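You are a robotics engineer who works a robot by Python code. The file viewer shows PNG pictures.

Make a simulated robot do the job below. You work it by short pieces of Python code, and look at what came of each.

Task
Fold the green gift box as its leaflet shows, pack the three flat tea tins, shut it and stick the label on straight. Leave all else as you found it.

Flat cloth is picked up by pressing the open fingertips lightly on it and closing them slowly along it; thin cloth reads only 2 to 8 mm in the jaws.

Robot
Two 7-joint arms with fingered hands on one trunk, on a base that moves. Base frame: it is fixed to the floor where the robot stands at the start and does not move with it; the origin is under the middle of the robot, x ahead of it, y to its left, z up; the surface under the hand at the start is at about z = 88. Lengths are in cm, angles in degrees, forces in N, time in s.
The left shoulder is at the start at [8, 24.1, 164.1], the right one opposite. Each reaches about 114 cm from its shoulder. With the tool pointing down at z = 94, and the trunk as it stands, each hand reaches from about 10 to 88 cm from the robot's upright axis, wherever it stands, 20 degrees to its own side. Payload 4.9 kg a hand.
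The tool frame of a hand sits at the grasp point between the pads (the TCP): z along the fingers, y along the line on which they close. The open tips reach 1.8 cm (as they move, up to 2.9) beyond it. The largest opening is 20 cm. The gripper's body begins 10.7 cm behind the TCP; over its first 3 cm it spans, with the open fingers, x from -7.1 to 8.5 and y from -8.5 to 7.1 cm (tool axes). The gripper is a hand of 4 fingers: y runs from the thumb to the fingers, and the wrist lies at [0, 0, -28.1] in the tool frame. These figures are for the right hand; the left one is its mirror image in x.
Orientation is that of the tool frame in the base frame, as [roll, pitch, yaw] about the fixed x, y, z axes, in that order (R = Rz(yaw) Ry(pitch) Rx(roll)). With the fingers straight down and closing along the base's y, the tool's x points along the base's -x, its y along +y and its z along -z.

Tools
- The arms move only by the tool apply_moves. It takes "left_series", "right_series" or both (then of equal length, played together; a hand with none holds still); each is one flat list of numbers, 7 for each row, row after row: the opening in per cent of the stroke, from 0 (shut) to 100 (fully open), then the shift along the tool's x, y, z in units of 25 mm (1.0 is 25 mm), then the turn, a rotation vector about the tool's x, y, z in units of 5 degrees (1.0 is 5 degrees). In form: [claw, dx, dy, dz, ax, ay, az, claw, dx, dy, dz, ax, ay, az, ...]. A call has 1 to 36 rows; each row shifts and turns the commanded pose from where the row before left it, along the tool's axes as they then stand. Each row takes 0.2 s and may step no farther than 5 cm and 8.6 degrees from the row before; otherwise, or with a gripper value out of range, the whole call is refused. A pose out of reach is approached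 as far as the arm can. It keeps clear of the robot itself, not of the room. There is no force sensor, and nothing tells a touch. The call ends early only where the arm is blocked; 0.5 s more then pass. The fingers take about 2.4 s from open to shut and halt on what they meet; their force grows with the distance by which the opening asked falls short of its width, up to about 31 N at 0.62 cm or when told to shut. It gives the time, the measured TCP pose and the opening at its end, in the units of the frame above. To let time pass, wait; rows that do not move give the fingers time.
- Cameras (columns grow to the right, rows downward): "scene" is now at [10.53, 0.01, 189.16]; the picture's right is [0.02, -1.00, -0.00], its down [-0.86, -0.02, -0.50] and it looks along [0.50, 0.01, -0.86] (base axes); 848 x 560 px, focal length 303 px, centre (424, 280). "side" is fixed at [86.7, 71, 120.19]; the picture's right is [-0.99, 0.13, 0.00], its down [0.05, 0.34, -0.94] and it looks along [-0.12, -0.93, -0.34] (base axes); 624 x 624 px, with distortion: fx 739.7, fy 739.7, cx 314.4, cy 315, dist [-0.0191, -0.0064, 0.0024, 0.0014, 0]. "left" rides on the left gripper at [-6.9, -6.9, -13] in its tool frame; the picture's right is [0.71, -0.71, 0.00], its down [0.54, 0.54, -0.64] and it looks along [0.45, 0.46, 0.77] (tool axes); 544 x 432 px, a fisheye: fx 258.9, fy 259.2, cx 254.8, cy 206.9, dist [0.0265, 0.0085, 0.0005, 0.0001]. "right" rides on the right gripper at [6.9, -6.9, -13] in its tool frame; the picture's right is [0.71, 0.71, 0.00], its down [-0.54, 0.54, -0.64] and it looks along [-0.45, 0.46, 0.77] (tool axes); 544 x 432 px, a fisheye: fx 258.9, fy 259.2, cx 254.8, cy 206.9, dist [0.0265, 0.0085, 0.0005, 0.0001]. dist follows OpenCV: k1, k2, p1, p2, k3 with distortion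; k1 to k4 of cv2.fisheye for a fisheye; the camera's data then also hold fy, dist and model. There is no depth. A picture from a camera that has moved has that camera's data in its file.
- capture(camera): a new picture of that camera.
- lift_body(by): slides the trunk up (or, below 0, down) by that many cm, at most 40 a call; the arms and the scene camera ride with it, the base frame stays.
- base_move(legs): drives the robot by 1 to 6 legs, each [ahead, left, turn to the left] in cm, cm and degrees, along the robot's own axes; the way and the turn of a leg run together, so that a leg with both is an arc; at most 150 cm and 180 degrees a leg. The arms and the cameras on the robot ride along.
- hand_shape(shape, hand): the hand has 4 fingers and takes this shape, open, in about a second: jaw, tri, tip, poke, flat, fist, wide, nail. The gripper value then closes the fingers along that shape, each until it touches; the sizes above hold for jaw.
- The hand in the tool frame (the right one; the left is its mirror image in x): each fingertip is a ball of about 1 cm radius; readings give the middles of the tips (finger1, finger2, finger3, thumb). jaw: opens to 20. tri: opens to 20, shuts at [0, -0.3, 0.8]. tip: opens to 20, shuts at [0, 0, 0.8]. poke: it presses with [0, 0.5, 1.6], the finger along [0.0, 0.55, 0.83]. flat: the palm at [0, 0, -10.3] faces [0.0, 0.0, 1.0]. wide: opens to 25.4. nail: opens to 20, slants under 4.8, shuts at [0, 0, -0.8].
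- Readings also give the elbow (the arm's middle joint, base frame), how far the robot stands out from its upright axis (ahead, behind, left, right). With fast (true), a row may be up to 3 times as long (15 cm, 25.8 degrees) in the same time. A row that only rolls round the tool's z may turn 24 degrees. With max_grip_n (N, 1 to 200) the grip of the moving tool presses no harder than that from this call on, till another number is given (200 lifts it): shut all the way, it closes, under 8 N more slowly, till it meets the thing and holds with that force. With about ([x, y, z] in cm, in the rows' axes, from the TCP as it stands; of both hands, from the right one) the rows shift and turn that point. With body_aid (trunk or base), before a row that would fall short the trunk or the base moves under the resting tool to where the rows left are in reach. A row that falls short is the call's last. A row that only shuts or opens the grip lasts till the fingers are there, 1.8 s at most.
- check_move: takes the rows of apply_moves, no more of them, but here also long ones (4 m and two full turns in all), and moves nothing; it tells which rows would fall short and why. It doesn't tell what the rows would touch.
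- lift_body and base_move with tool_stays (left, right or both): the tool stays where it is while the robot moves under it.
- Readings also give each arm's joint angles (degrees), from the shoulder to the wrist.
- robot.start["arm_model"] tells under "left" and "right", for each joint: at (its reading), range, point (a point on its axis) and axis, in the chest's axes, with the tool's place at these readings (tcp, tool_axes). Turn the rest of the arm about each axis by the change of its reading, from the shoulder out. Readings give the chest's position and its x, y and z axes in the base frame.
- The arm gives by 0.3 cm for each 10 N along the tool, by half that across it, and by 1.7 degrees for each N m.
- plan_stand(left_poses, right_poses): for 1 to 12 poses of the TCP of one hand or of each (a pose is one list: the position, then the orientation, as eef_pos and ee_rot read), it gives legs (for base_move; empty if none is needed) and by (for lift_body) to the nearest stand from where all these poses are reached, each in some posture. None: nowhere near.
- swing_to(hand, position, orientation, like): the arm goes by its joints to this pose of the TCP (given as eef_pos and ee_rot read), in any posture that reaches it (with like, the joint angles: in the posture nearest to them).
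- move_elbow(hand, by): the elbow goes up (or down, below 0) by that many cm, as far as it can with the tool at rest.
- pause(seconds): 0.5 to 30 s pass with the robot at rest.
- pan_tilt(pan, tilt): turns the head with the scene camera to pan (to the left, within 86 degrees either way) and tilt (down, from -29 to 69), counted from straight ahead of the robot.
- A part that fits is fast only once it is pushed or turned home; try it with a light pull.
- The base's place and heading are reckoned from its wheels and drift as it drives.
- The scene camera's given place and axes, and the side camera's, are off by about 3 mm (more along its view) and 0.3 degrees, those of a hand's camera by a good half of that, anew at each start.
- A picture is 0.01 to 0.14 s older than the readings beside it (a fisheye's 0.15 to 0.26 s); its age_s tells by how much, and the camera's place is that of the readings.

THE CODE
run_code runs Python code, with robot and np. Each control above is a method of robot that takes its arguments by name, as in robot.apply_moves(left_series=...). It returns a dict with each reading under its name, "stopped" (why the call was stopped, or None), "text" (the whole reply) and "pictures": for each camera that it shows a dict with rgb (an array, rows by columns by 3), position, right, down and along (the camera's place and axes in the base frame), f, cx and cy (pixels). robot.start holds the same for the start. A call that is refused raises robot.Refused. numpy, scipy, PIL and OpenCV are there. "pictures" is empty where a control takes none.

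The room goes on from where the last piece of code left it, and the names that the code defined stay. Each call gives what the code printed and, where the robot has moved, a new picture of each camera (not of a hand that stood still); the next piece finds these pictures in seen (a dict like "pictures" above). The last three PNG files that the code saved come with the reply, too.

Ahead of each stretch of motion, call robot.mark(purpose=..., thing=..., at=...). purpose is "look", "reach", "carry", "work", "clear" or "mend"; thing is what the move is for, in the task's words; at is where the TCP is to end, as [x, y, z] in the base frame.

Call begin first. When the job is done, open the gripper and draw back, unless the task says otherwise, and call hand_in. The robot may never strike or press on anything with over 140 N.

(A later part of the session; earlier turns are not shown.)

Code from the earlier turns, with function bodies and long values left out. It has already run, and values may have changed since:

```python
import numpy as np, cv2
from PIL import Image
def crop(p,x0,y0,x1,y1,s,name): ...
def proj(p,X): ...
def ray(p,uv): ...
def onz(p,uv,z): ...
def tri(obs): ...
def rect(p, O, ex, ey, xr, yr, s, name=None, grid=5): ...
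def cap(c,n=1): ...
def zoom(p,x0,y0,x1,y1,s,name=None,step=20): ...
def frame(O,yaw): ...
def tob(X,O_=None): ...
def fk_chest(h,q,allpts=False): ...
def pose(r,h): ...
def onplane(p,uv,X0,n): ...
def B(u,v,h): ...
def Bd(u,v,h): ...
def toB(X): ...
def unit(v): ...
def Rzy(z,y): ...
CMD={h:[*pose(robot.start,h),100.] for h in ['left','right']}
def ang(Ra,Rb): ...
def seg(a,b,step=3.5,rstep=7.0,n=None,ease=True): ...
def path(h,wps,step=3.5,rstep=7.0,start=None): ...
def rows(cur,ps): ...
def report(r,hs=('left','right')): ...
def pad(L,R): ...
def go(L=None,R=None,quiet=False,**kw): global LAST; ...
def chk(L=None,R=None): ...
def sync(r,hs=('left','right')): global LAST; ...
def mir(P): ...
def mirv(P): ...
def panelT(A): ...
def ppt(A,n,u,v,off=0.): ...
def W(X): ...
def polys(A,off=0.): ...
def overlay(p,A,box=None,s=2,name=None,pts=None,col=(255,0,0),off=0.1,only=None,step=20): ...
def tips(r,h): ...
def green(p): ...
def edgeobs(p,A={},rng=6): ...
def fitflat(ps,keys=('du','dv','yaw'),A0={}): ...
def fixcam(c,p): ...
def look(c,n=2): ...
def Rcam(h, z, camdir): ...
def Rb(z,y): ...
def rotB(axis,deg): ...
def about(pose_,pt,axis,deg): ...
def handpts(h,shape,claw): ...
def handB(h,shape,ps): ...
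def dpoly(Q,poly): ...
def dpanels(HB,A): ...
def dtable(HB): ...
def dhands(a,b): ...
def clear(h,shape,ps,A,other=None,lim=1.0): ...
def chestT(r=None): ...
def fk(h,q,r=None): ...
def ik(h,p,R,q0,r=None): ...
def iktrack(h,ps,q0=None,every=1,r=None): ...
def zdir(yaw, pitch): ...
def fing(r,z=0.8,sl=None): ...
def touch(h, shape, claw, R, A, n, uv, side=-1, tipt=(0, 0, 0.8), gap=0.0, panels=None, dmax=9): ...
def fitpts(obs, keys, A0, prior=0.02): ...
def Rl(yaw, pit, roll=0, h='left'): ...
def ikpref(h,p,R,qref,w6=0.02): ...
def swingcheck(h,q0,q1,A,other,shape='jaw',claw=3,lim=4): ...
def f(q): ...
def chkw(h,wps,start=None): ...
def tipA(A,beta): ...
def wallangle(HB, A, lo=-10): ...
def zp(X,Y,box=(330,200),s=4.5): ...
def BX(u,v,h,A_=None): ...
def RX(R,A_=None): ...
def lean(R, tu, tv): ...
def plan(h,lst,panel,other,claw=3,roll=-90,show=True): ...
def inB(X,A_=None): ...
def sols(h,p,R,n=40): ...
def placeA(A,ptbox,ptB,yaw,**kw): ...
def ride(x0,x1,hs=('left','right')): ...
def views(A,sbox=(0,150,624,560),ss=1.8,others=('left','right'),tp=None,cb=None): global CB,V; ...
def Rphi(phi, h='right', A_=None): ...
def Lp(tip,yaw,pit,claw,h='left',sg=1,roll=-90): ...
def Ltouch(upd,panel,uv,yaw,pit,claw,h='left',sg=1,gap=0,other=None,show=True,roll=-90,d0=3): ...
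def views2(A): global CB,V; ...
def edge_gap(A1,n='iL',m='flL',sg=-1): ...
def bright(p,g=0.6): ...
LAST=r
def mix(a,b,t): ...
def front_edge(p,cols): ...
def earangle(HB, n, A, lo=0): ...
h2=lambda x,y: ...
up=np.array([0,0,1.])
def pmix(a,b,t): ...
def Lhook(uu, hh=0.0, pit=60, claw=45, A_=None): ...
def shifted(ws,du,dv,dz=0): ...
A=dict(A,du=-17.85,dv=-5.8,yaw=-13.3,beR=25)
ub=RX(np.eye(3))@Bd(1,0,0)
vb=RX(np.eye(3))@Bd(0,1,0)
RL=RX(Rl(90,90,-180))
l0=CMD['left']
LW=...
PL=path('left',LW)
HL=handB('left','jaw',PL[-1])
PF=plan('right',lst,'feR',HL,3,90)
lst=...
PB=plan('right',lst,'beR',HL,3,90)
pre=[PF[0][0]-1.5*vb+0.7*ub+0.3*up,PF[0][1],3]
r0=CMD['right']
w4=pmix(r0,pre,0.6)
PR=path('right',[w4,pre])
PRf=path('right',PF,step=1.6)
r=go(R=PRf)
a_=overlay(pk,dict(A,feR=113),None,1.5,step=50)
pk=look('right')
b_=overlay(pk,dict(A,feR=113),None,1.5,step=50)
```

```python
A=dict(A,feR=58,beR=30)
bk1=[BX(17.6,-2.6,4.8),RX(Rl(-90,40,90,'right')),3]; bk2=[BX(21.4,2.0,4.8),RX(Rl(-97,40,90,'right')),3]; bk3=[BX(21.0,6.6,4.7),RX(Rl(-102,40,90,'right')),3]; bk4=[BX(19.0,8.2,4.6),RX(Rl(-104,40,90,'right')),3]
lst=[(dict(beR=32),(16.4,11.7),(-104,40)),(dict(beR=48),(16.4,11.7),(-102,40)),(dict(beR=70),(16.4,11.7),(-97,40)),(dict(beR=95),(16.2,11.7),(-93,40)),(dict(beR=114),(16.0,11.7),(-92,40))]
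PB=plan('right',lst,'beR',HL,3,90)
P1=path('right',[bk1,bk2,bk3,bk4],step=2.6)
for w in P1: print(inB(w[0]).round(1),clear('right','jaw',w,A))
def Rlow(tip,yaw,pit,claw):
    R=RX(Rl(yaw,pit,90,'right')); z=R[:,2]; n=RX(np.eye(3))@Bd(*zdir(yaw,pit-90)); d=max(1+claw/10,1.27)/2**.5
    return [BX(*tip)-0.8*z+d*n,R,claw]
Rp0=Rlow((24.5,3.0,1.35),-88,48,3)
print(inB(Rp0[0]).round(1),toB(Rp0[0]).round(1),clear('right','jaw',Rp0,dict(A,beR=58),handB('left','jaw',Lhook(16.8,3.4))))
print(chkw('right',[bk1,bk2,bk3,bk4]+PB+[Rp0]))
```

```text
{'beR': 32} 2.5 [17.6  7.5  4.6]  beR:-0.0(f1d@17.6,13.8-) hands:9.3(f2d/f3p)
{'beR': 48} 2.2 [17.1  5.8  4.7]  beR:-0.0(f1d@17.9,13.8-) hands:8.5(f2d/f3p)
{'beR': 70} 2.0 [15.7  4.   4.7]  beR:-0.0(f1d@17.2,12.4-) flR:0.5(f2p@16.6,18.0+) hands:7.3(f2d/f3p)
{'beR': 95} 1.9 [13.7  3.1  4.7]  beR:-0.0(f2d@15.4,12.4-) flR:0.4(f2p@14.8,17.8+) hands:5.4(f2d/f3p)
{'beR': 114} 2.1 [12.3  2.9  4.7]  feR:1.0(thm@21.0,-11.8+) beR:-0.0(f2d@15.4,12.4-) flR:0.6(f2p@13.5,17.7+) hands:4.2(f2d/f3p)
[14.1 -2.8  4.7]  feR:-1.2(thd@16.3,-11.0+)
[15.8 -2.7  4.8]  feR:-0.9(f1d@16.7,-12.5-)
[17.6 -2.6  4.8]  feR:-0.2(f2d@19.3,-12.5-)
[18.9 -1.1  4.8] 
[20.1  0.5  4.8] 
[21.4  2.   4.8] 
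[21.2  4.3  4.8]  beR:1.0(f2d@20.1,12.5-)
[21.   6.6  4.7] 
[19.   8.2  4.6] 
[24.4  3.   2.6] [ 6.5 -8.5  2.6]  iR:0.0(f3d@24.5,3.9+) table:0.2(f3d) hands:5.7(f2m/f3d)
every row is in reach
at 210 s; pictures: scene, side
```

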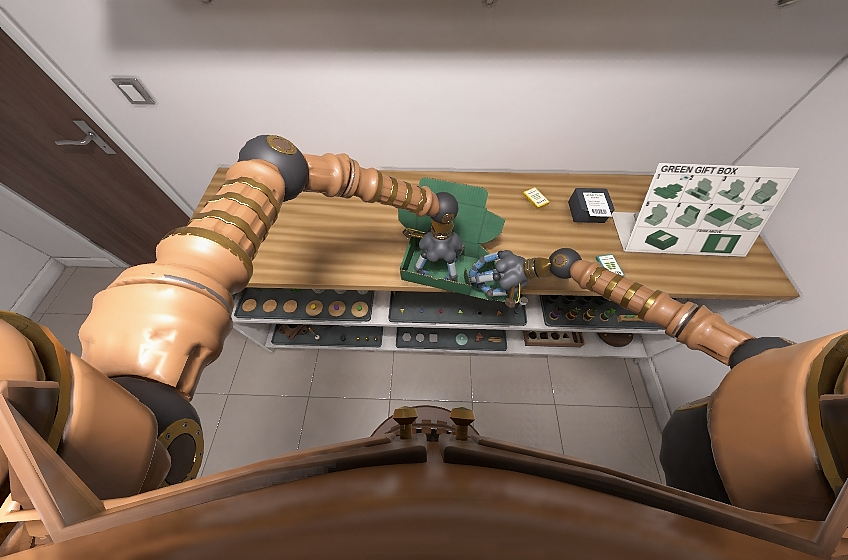

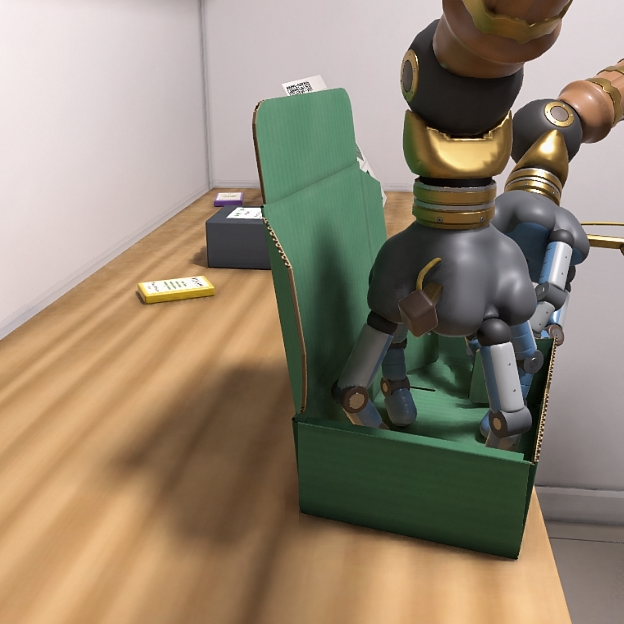

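```python
robot.mark(purpose='work',thing='green gift box: rear right ear',at=[float(x) for x in PB[-1][0]])
r=go(R=P1+path('right',PB,step=1.6,start=P1[-1]))
pk=look('left'); a_=overlay(pk,dict(A,beR=113),None,1.5,step=50)
pk=look('right'); b_=overlay(pk,dict(A,beR=113),None,1.5,step=50); Image.fromarray(np.hstack([a_,b_])).save('d.png')
Rp1=[Rp0[0]-0.7*up,Rp0[1],3]
robot.mark(purpose='reach',thing='green gift box: right side panel',at=[float(x) for x in Rp1[0]])
r=go(R=path('right',[(BX(18.5,3,4.8),pmix(CMD['right'],Rp0,.5)[1],3),(Rp0[0]+1.2*up-0.5*ub,Rp0[1],3),(Rp1[0],None,3,dict(n=2))]))
A=dict(A,beR=58)
V={c:look(c) for c in ('side','scene','left','right')}
Image.fromarray(np.hstack([overlay(V[c],A,None,1.5,step=50) for c in ('left','right')])).save('b.png')
overlay(V['scene'],A,(390,190,550,320),6,'c.png'); CB=((390,190),6)
```

```text
right tcp [-5.12 -5.87  4.69] err [ 0.05 -0.07 -0.03] rot err 0.4 gap 1.04 jaw q [64.2, 56.9, -110.3, 85.1, 108.4, -43.7, -30.9]
t 214.2 stopped None chest [5.9, 38.29, 152.66]
right tcp [ 6.22 -8.33  2.23] err [-0.32  0.15  0.37] rot err 0.5 gap 1.05 jaw q [72.0, 61.4, -115.0, 85.7, 105.8, -44.5, -29.8]
t 215.8 stopped None chest [5.81, 38.43, 152.76]
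at 216 s; pictures: scene, right, side, d.png, b.png, c.png
```

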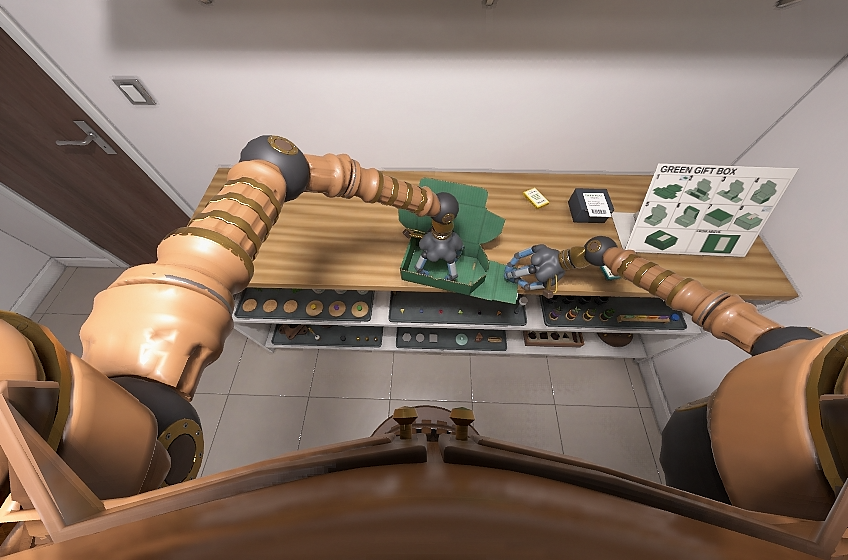

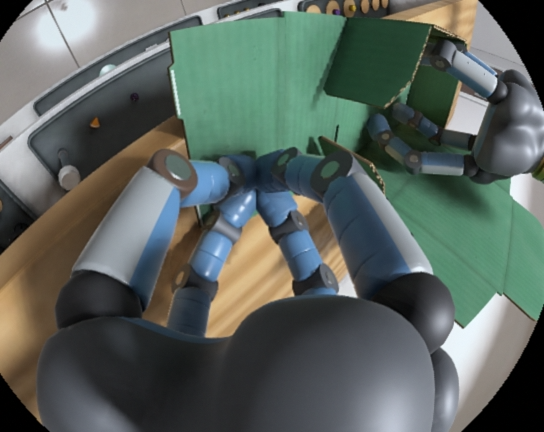

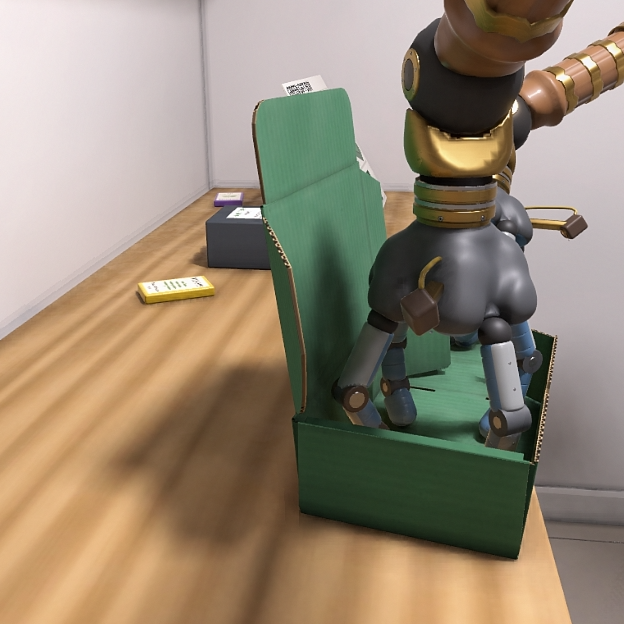

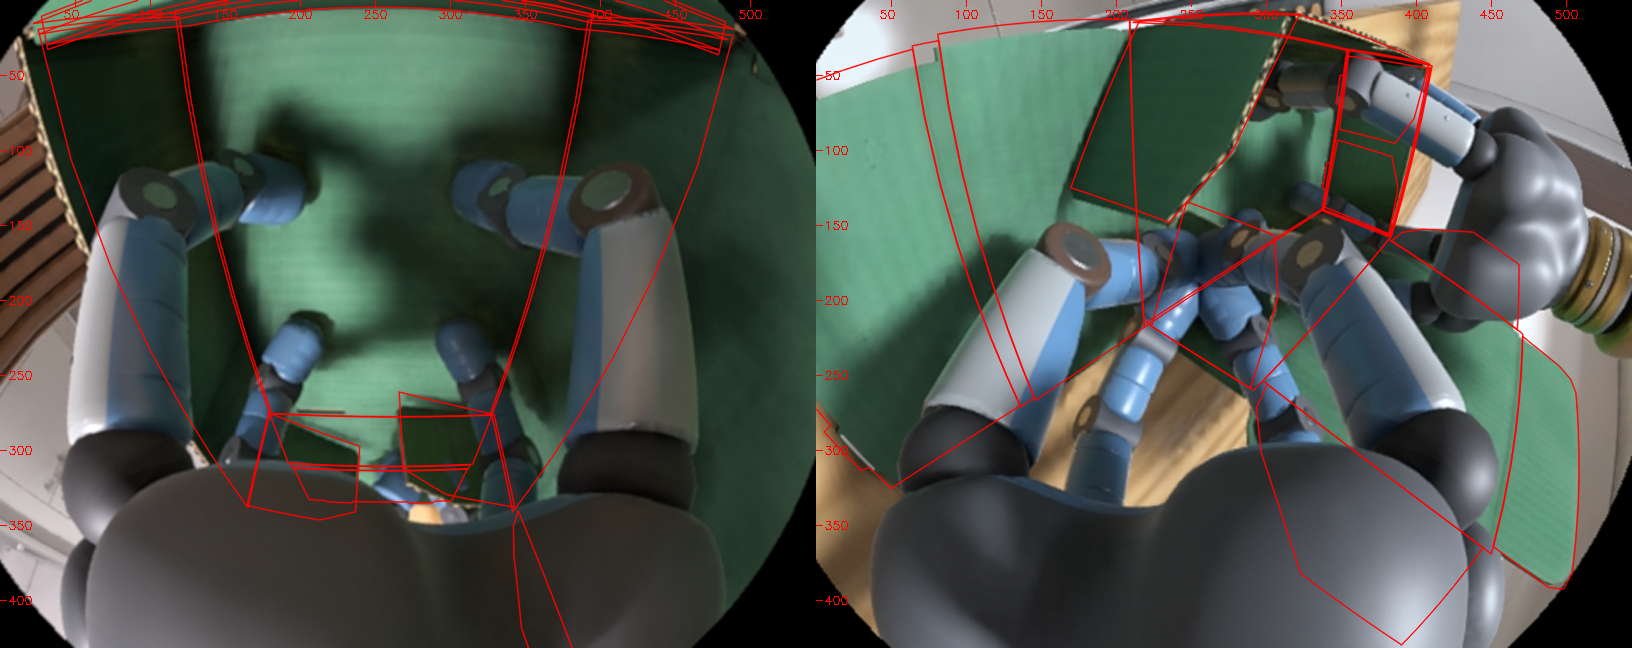

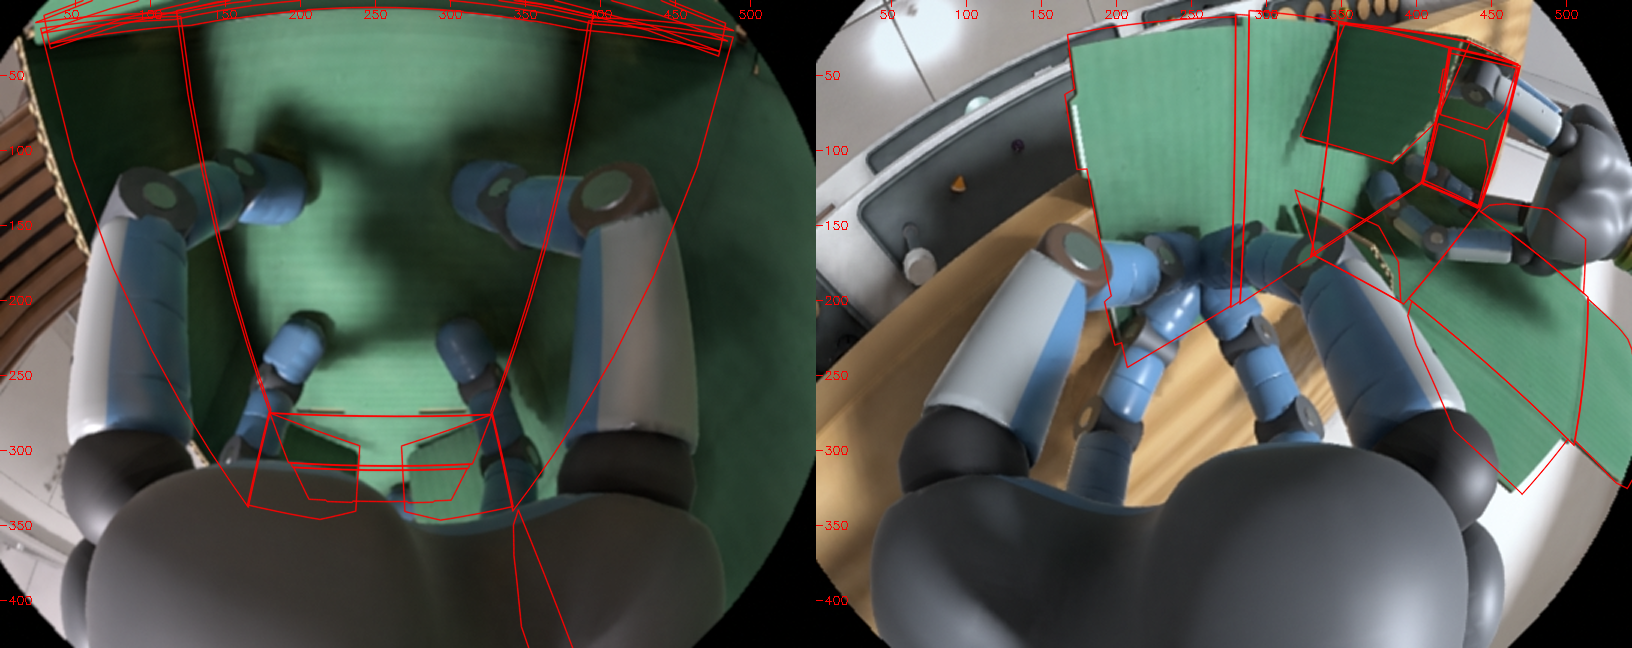

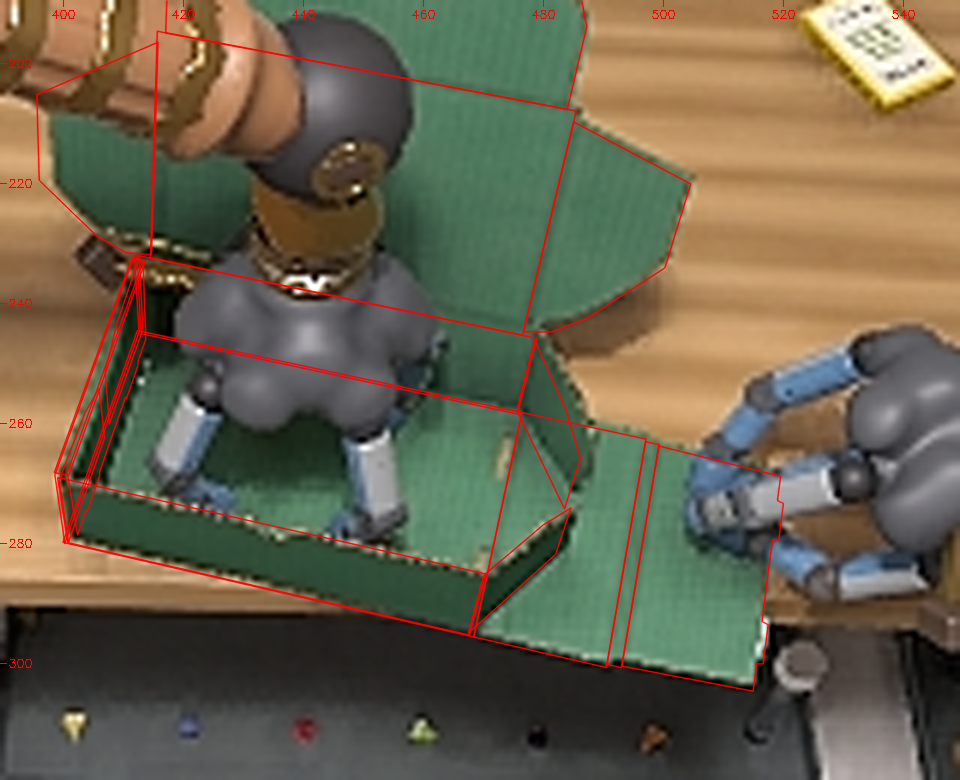

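```python
A=dict(A,dv=-5.55,beR=50)
HR=handB('right','jaw',[*pose(LAST,'right'),3])
l0=CMD['left']
la=[l0[0]+2.6*up+0.5*ub,l0[1],44]
LW=[la,Lhook(9.5,3.3),Lhook(16.4,3.3),Lhook(17.1,2.0),Lhook(17.1,0.5),Lhook(12.75,0.45)]
PL=path('left',LW[:4])+path('left',LW[4:],step=1.2,start=LW[3])
for w in PL: print(inB(w[0]).round(1),round(w[2]),clear('left','jaw',w,A,HR))
print(chkw('left',LW))
print(clear('left','jaw',Lhook(12.75,0),dict(A,feR=90,beR=90)))
```

```text
[ 0.1 -0.2  3.9] 44  hands:16.0(f3p/f2d)
[ 1.2 -0.2  4.6] 44  hands:15.4(f3d/f2d)
[ 2.3 -0.1  5.3] 44  hands:14.6(f3d/f2d)
[ 3.5 -0.1  5.9] 45  hands:13.8(f3d/f2d)
[ 4.6 -0.   6.6] 45  hands:12.9(f3d/f2d)
[5.7 0.  7.2] 45  hands:12.2(f3d/f2d)
[9.2 0.  7.2] 45  feR:0.6(f2d@15.7,-16.0+) beR:0.9(f3d@15.5,16.0+) hands:9.0(f3d/f2d)
[12.6 -0.   7.2] 45  hands:5.9(f3d/f2m)
[13.3 -0.   5.9] 45  front:1.0(f1p@6.0,-15.1+) back:0.9(thp@6.0,15.1+) beR:0.8(f3d@18.1,14.7-) lid:0.9(thp@6.0,14.7+) hands:4.7(f3d/f2m)
[13.3 -0.   5.2] 45  front:0.9(f1p@6.0,-14.3+) back:0.9(thp@6.0,14.3+) beR:0.5(f3d@18.1,13.9-) hands:4.4(f3d/f2d)
[13.3 -0.   4.4] 45  base:0.4(f1d@10.4,-3.9+) front:0.9(f1p@6.0,-13.6+) back:0.9(thp@6.0,13.6+) beR:0.5(f3d@18.1,13.2-) table:0.7(f1d) hands:4.1(f3d/f2d)
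[12.2 -0.   4.4] 45  base:0.4(f1d@9.3,-3.9+) front:0.9(f1p@4.9,-13.6+) back:0.9(thp@4.9,13.6+) feR:0.5(f2d@17.3,-13.2-) beR:-0.4(f3d@17.4,13.2-) table:0.7(f1d) hands:5.2(f3d/f2d)
[11.2 -0.   4.4] 45  base:0.4(f1d@8.2,-3.9+) front:0.9(f1p@3.8,-13.5+) back:0.9(thp@3.8,13.5+) feR:-0.5(f2d@16.7,-13.1-) beR:-1.2(f3d@16.7,13.1-) table:0.6(f1d) hands:6.2(f3d/f2d)
[10.1 -0.   4.4] 45  base:0.4(f1d@7.1,-3.9+) front:0.9(f1p@2.7,-13.5+) back:0.9(thp@2.7,13.5+) feR:-1.2(f2d@15.8,-13.9+) beR:-0.7(f3d@15.5,14.7+) table:0.6(f1d) hands:7.3(f3d/f2d)
[9.  0.  4.4] 45  base:0.4(f1d@6.0,-3.9+) front:0.9(f1p@1.6,-13.5+) back:0.9(thp@1.6,13.5+) feR:-0.3(f2d@14.9,-14.7+) beR:0.1(f3d@14.8,14.7+) table:0.6(f1d) hands:8.3(f3d/f2d)
every row is in reach
 base:-0.1(f1d@6.0,-3.9+) front:0.9(f1p@1.6,-13.1+) back:0.9(thp@1.6,13.1+) feR:-0.3(f2d@14.9,-14.2-) beR:-0.3(f3d@14.9,14.2-) table:0.2(f1d)
at 216 s; pictures: scene, side
```

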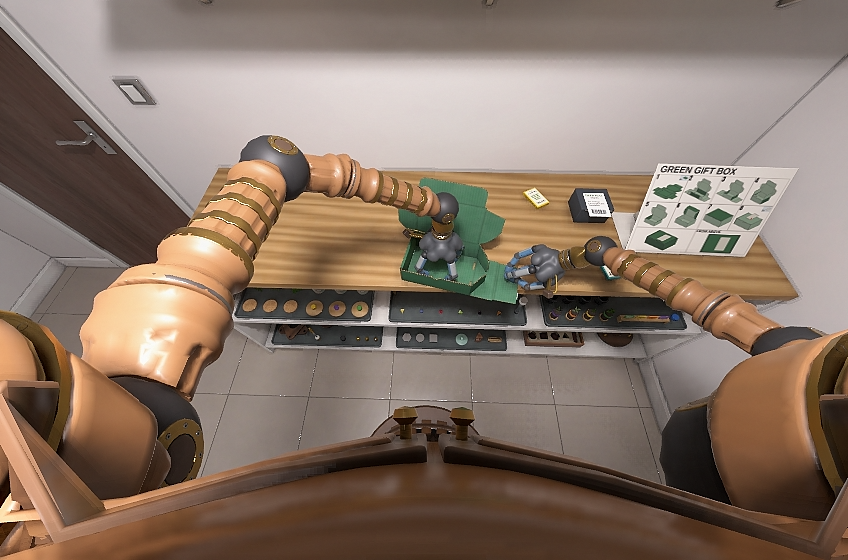

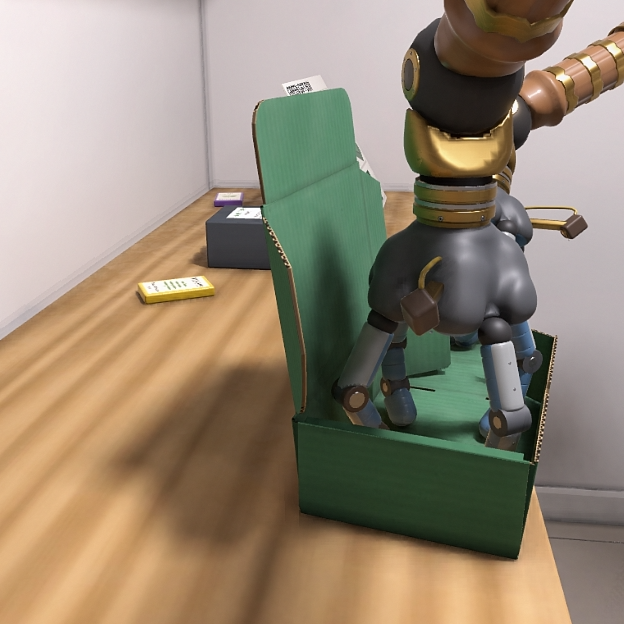

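```python
robot.mark(purpose='work',thing='green gift box: right ears',at=[float(x) for x in PL[-1][0]])
r=go(L=PL)
print(inB(tips(r,'left')).round(1), r['left_fingertips'])
A=dict(A,feR=93,beR=93)
V={c:look(c) for c in ('side','scene','left','right')}
Image.fromarray(np.hstack([overlay(V[c],A,None,1.5,step=50) for c in ('left','right')])).save('b.png')
overlay(V['scene'],A,(390,190,550,320),6,'c.png'); CB=((390,190),6)
```

```text
left tcp [-9.25 -7.56  4.17] err [-0.14  0.06 -0.19] rot err 0.1 gap 8.94 jaw q [17.6, 69.5, -112.3, 75.6, -79.6, 43.1, 80.6]
t 219.9 stopped None chest [6.01, 38.16, 152.65]
[[ 5.9 -3.8  1.6]
 [12.6 -3.9  5.4]
 [12.5  3.9  5.5]
 [ 5.9  3.9  1.6]] [[-5.39, -0.01, 0.73], [0.0, 5.5, 0.78], [5.51, -0.02, 0.67], [0.04, -5.41, 0.79]]
at 220 s; pictures: scene, left, side, b.png, c.png
```

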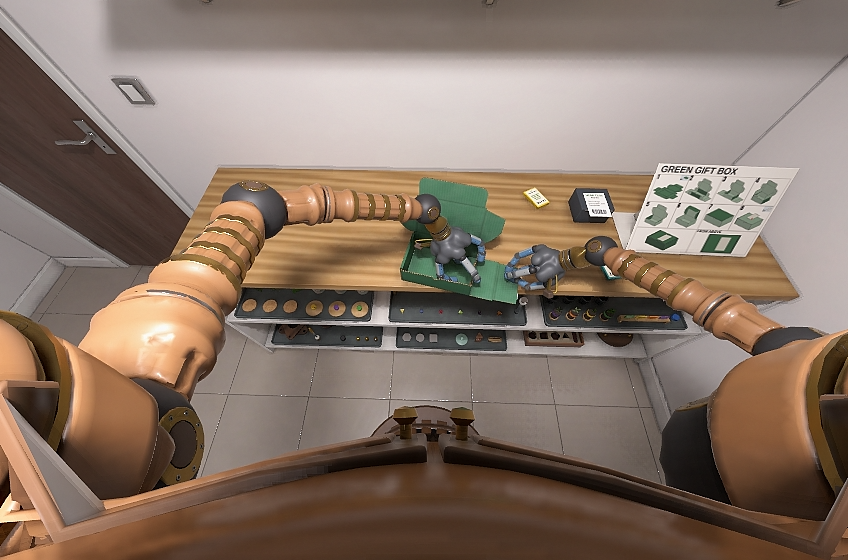

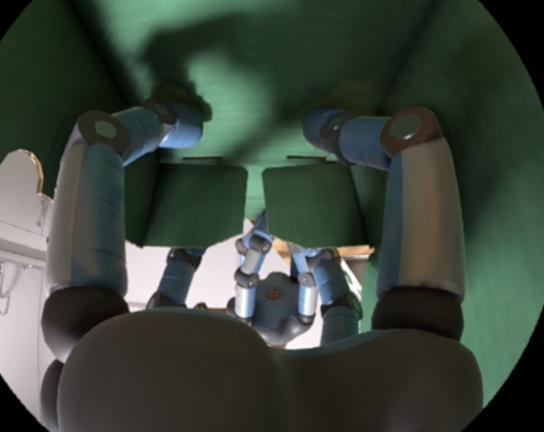

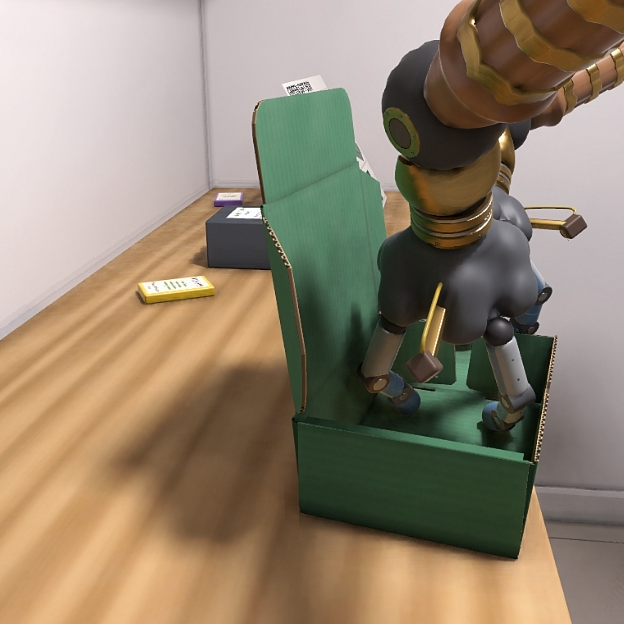

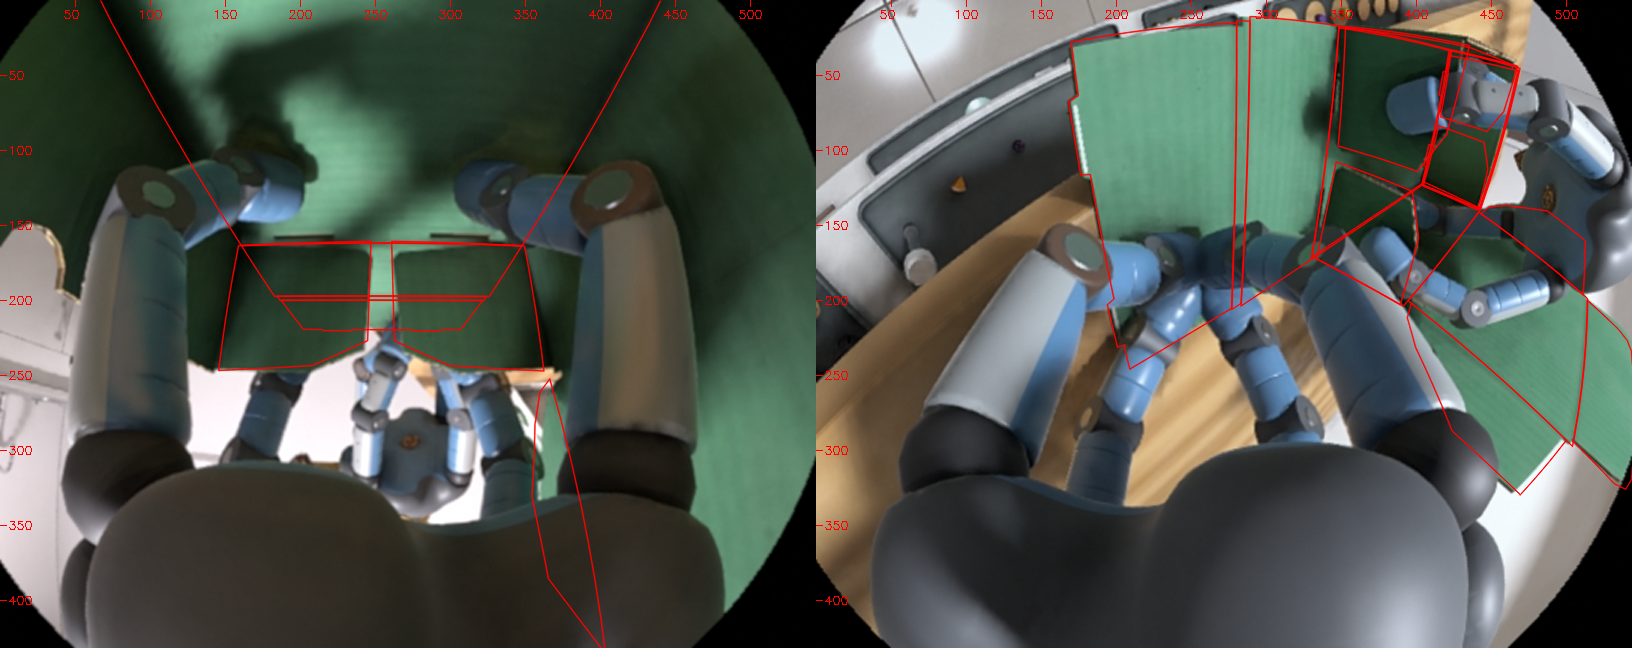

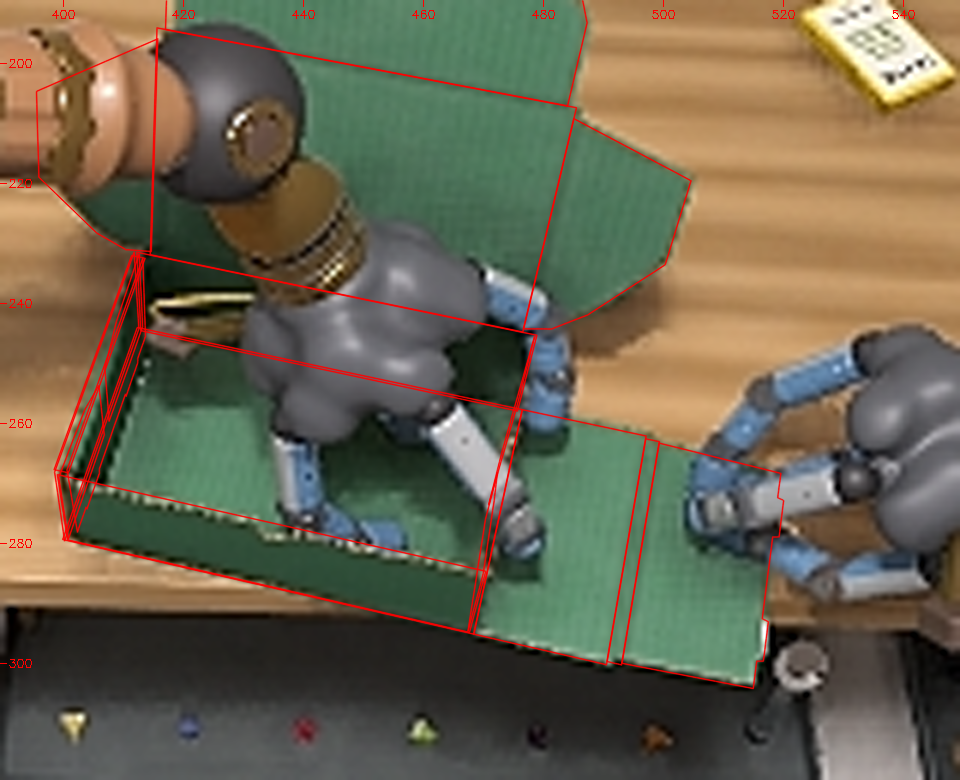

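```python
Lk=Lhook(12.3,-0.75); HK=handB('left','jaw',Lhook(12.4,0))
e=dict(feR=92,beR=92)
RU=[Ltouch(dict(e,sR=0),'iR',(25.3,-5.8),76,8,3,'right',-1,gap=0.8,other=HK,d0=4)]
for a,uv,yw,pt in ((0,(25.3,-5.8),76,8),(10,(25.1,-5.6),76,8),(22,(24.8,-5.2),78,8),(36,(24,-4),82,10),(50,(23,-3),86,12),(62,(22.5,-2),88,14)):
    RU.append(Ltouch(dict(e,sR=a),'iR',uv,yw,pt,3,'right',-1,other=HK))
r0=CMD['right']
a1=[BX(25.5,2.0,4.3),r0[1],3]
a2=[BX(30.0,-5.5,4.0),RX(Rl(-80,28,90,'right')),3]
a3=[BX(31.0,-7.5,0),RX(Rl(-77,14,90,'right')),3]
a4=[BX(30.0,-7.0,-3.6),RU[0][1],3]
PA=path('right',[a1,a2,a3,a4,RU[0]])
for w in PA: print(inB(w[0]).round(1),clear('right','jaw',w,A,None,1.5))
print(chkw('right',[a1,a2,a3,a4]+RU))
```

```text
{'feR': 92, 'beR': 92, 'sR': 0} d 3.7 tcp [26.2 -6.  -4.3]  iR:0.8(f2m@28.4,-4.0-) hands:13.4(f1d/f2d)
{'feR': 92, 'beR': 92, 'sR': 0} d 2.7 tcp [26.2 -6.  -3.3]  iR:-0.0(f2m@28.4,-4.0-) hands:12.9(f1d/f2d)
{'feR': 92, 'beR': 92, 'sR': 10} d 2.2 tcp [26.2 -5.8 -0.5]  iR:-0.0(f2m@27.5,-3.9-) hands:11.6(f1d/f2d)
{'feR': 92, 'beR': 92, 'sR': 22} d 1.9 tcp [25.5 -5.4  2.4]  iR:-0.0(f1m@26.5,-7.6-) hands:10.1(f1d/f2d)
{'feR': 92, 'beR': 92, 'sR': 36} d 1.6 tcp [23.5 -4.1  5.2]  iR:-0.0(f1d@25.3,-5.9-) hands:7.9(f1d/f2d)
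{'feR': 92, 'beR': 92, 'sR': 50} d 1.3 tcp [20.9 -3.1  7.1]  iR:-0.0(f1d@23.0,-3.9-) hands:5.5(f1d/f2d)
{'feR': 92, 'beR': 92, 'sR': 62} d 1.2 tcp [18.9 -2.   8.3]  iR:-0.0(f1d@22.5,-2.9-) hands:4.0(f1d/f2d)
[25.5  2.   4.3] 
[26.6  0.1  4.2] 
[27.8 -1.8  4.2] 
[28.9 -3.6  4.1] 
[30.  -5.5  4. ] 
[30.3 -6.2  2.7] 
[30.7 -6.8  1.3] 
[31.  -7.5  0. ] 
[30.5 -7.2 -1.8]  iR:1.4(f1d@29.4,-7.9-)
[30.  -7.  -3.6] 
[28.1 -6.5 -4. ]  iR:1.4(f2d@28.7,-4.9-)
[26.2 -6.  -4.3]  iR:0.8(f2m@28.4,-4.0-)
every row is in reach
at 220 s; pictures: scene, side
```

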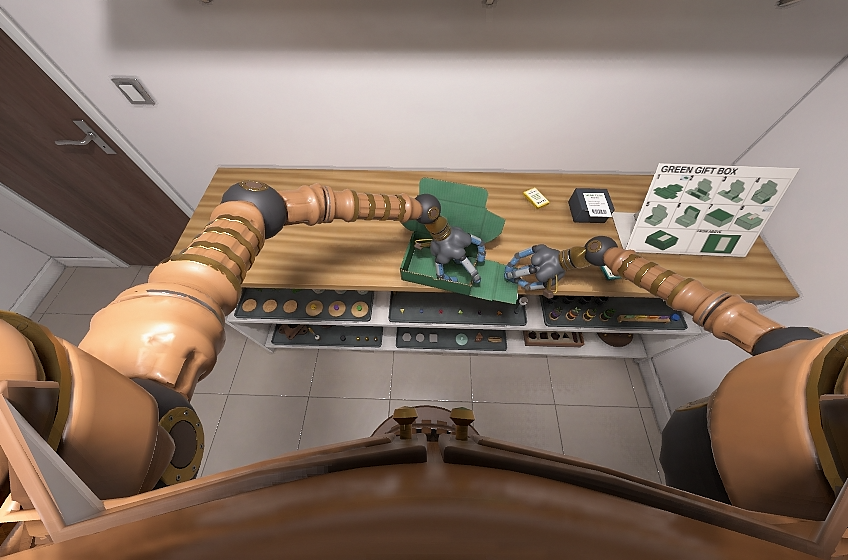

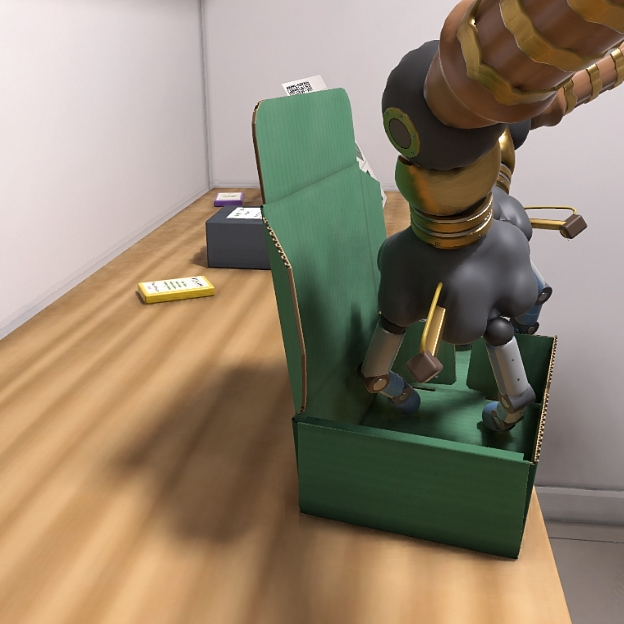

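```python
robot.mark(purpose='work',thing='green gift box: right ears',at=[float(x) for x in Lk[0]])
r=go(L=path('left',[(Lhook(12.3,0.3)[0],Lk[1],45),(Lk[0],Lk[1],45,dict(n=2))]))
print(inB(tips(r,'left')).round(1))
robot.mark(purpose='reach',thing='green gift box: right side wall',at=[float(x) for x in RU[0][0]])
r=go(R=PA)
V={c:look(c) for c in ('side','scene','left','right')}
Image.fromarray(np.hstack([overlay(V[c],A,None,1.5,step=50) for c in ('left','right')])).save('b.png')
```

```text
left tcp [-9.75 -7.27  3.97] err [-0.2   0.24  0.81] rot err 0.9 gap 8.92 jaw q [17.5, 69.4, -112.5, 74.9, -79.8, 42.9, 80.1]
t 221.0 stopped None chest [5.99, 38.29, 152.71]
[[ 5.6 -3.8  1.5]
 [12.1 -3.7  5.2]
 [12.   4.1  5.3]
 [ 5.4  3.9  1.7]]
right tcp [  6.25 -17.41  -4.33] err [-0.    0.02 -0.  ] rot err 0.4 gap 0.99 jaw q [95.6, 32.1, -110.3, 60.8, 133.6, -67.6, -79.7]
t 223.9 stopped None chest [5.82, 38.34, 152.72]
at 224 s; pictures: scene, right, left, side, b.png
```

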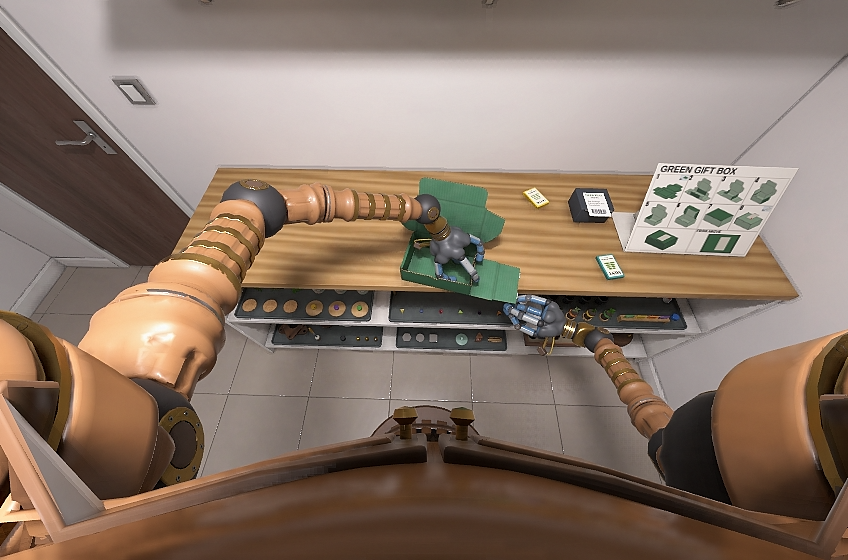

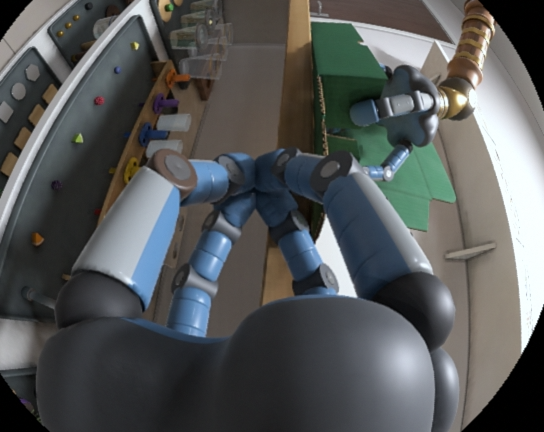

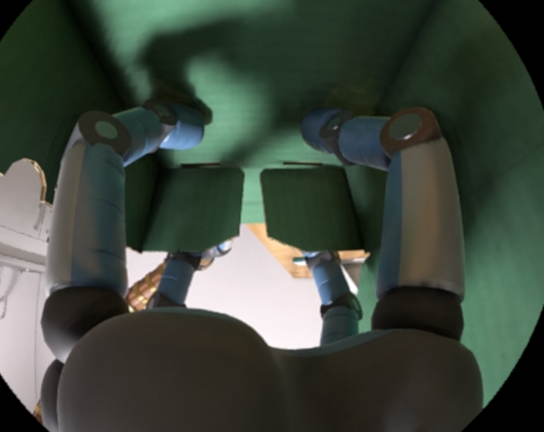

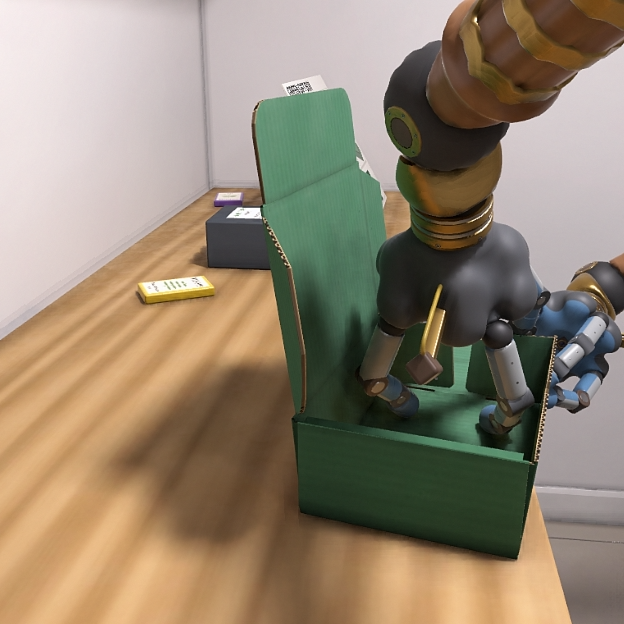

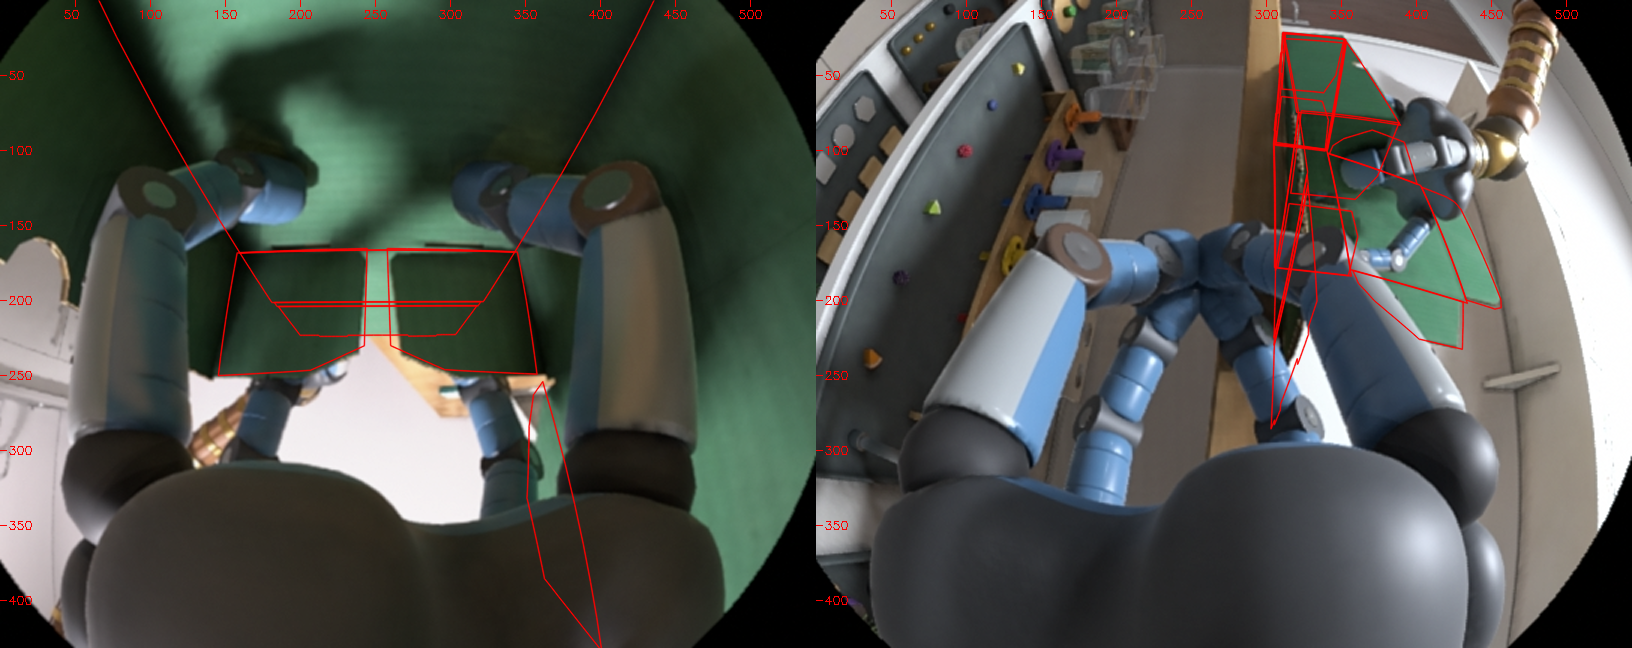

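```python
robot.mark(purpose='work',thing='green gift box: right side wall',at=[float(x) for x in RU[-1][0]])
r=go(R=path('right',RU[1:],step=1.6))
report(r,['left'])
A=dict(A,sR=62,feR=91,beR=91)
V={c:look(c) for c in ('side','scene','left','right')}
Image.fromarray(np.hstack([overlay(V[c],A,None,1.5,step=50) for c in ('left','right')])).save('b.png')
overlay(V['scene'],A,(390,190,550,320),6,'c.png'); CB=((390,190),6)
```

```text
right tcp [ 1.000e-02 -1.178e+01  8.230e+00] err [-0.08  0.1  -0.03] rot err 0.4 gap 1.03 jaw q [84.6, 44.6, -109.4, 81.6, 129.8, -58.1, -59.5]
t 227.0 stopped None chest [5.94, 38.26, 152.74]
left tcp [-9.6  -7.33  4.07] err [-0.05  0.19  0.91] rot err 1.0 gap 8.75 jaw q [17.4, 69.9, -112.8, 75.5, -80.1, 42.9, 81.6]
t 227.0 stopped None chest [5.94, 38.26, 152.74]
at 227 s; pictures: scene, right, side, b.png, c.png
```

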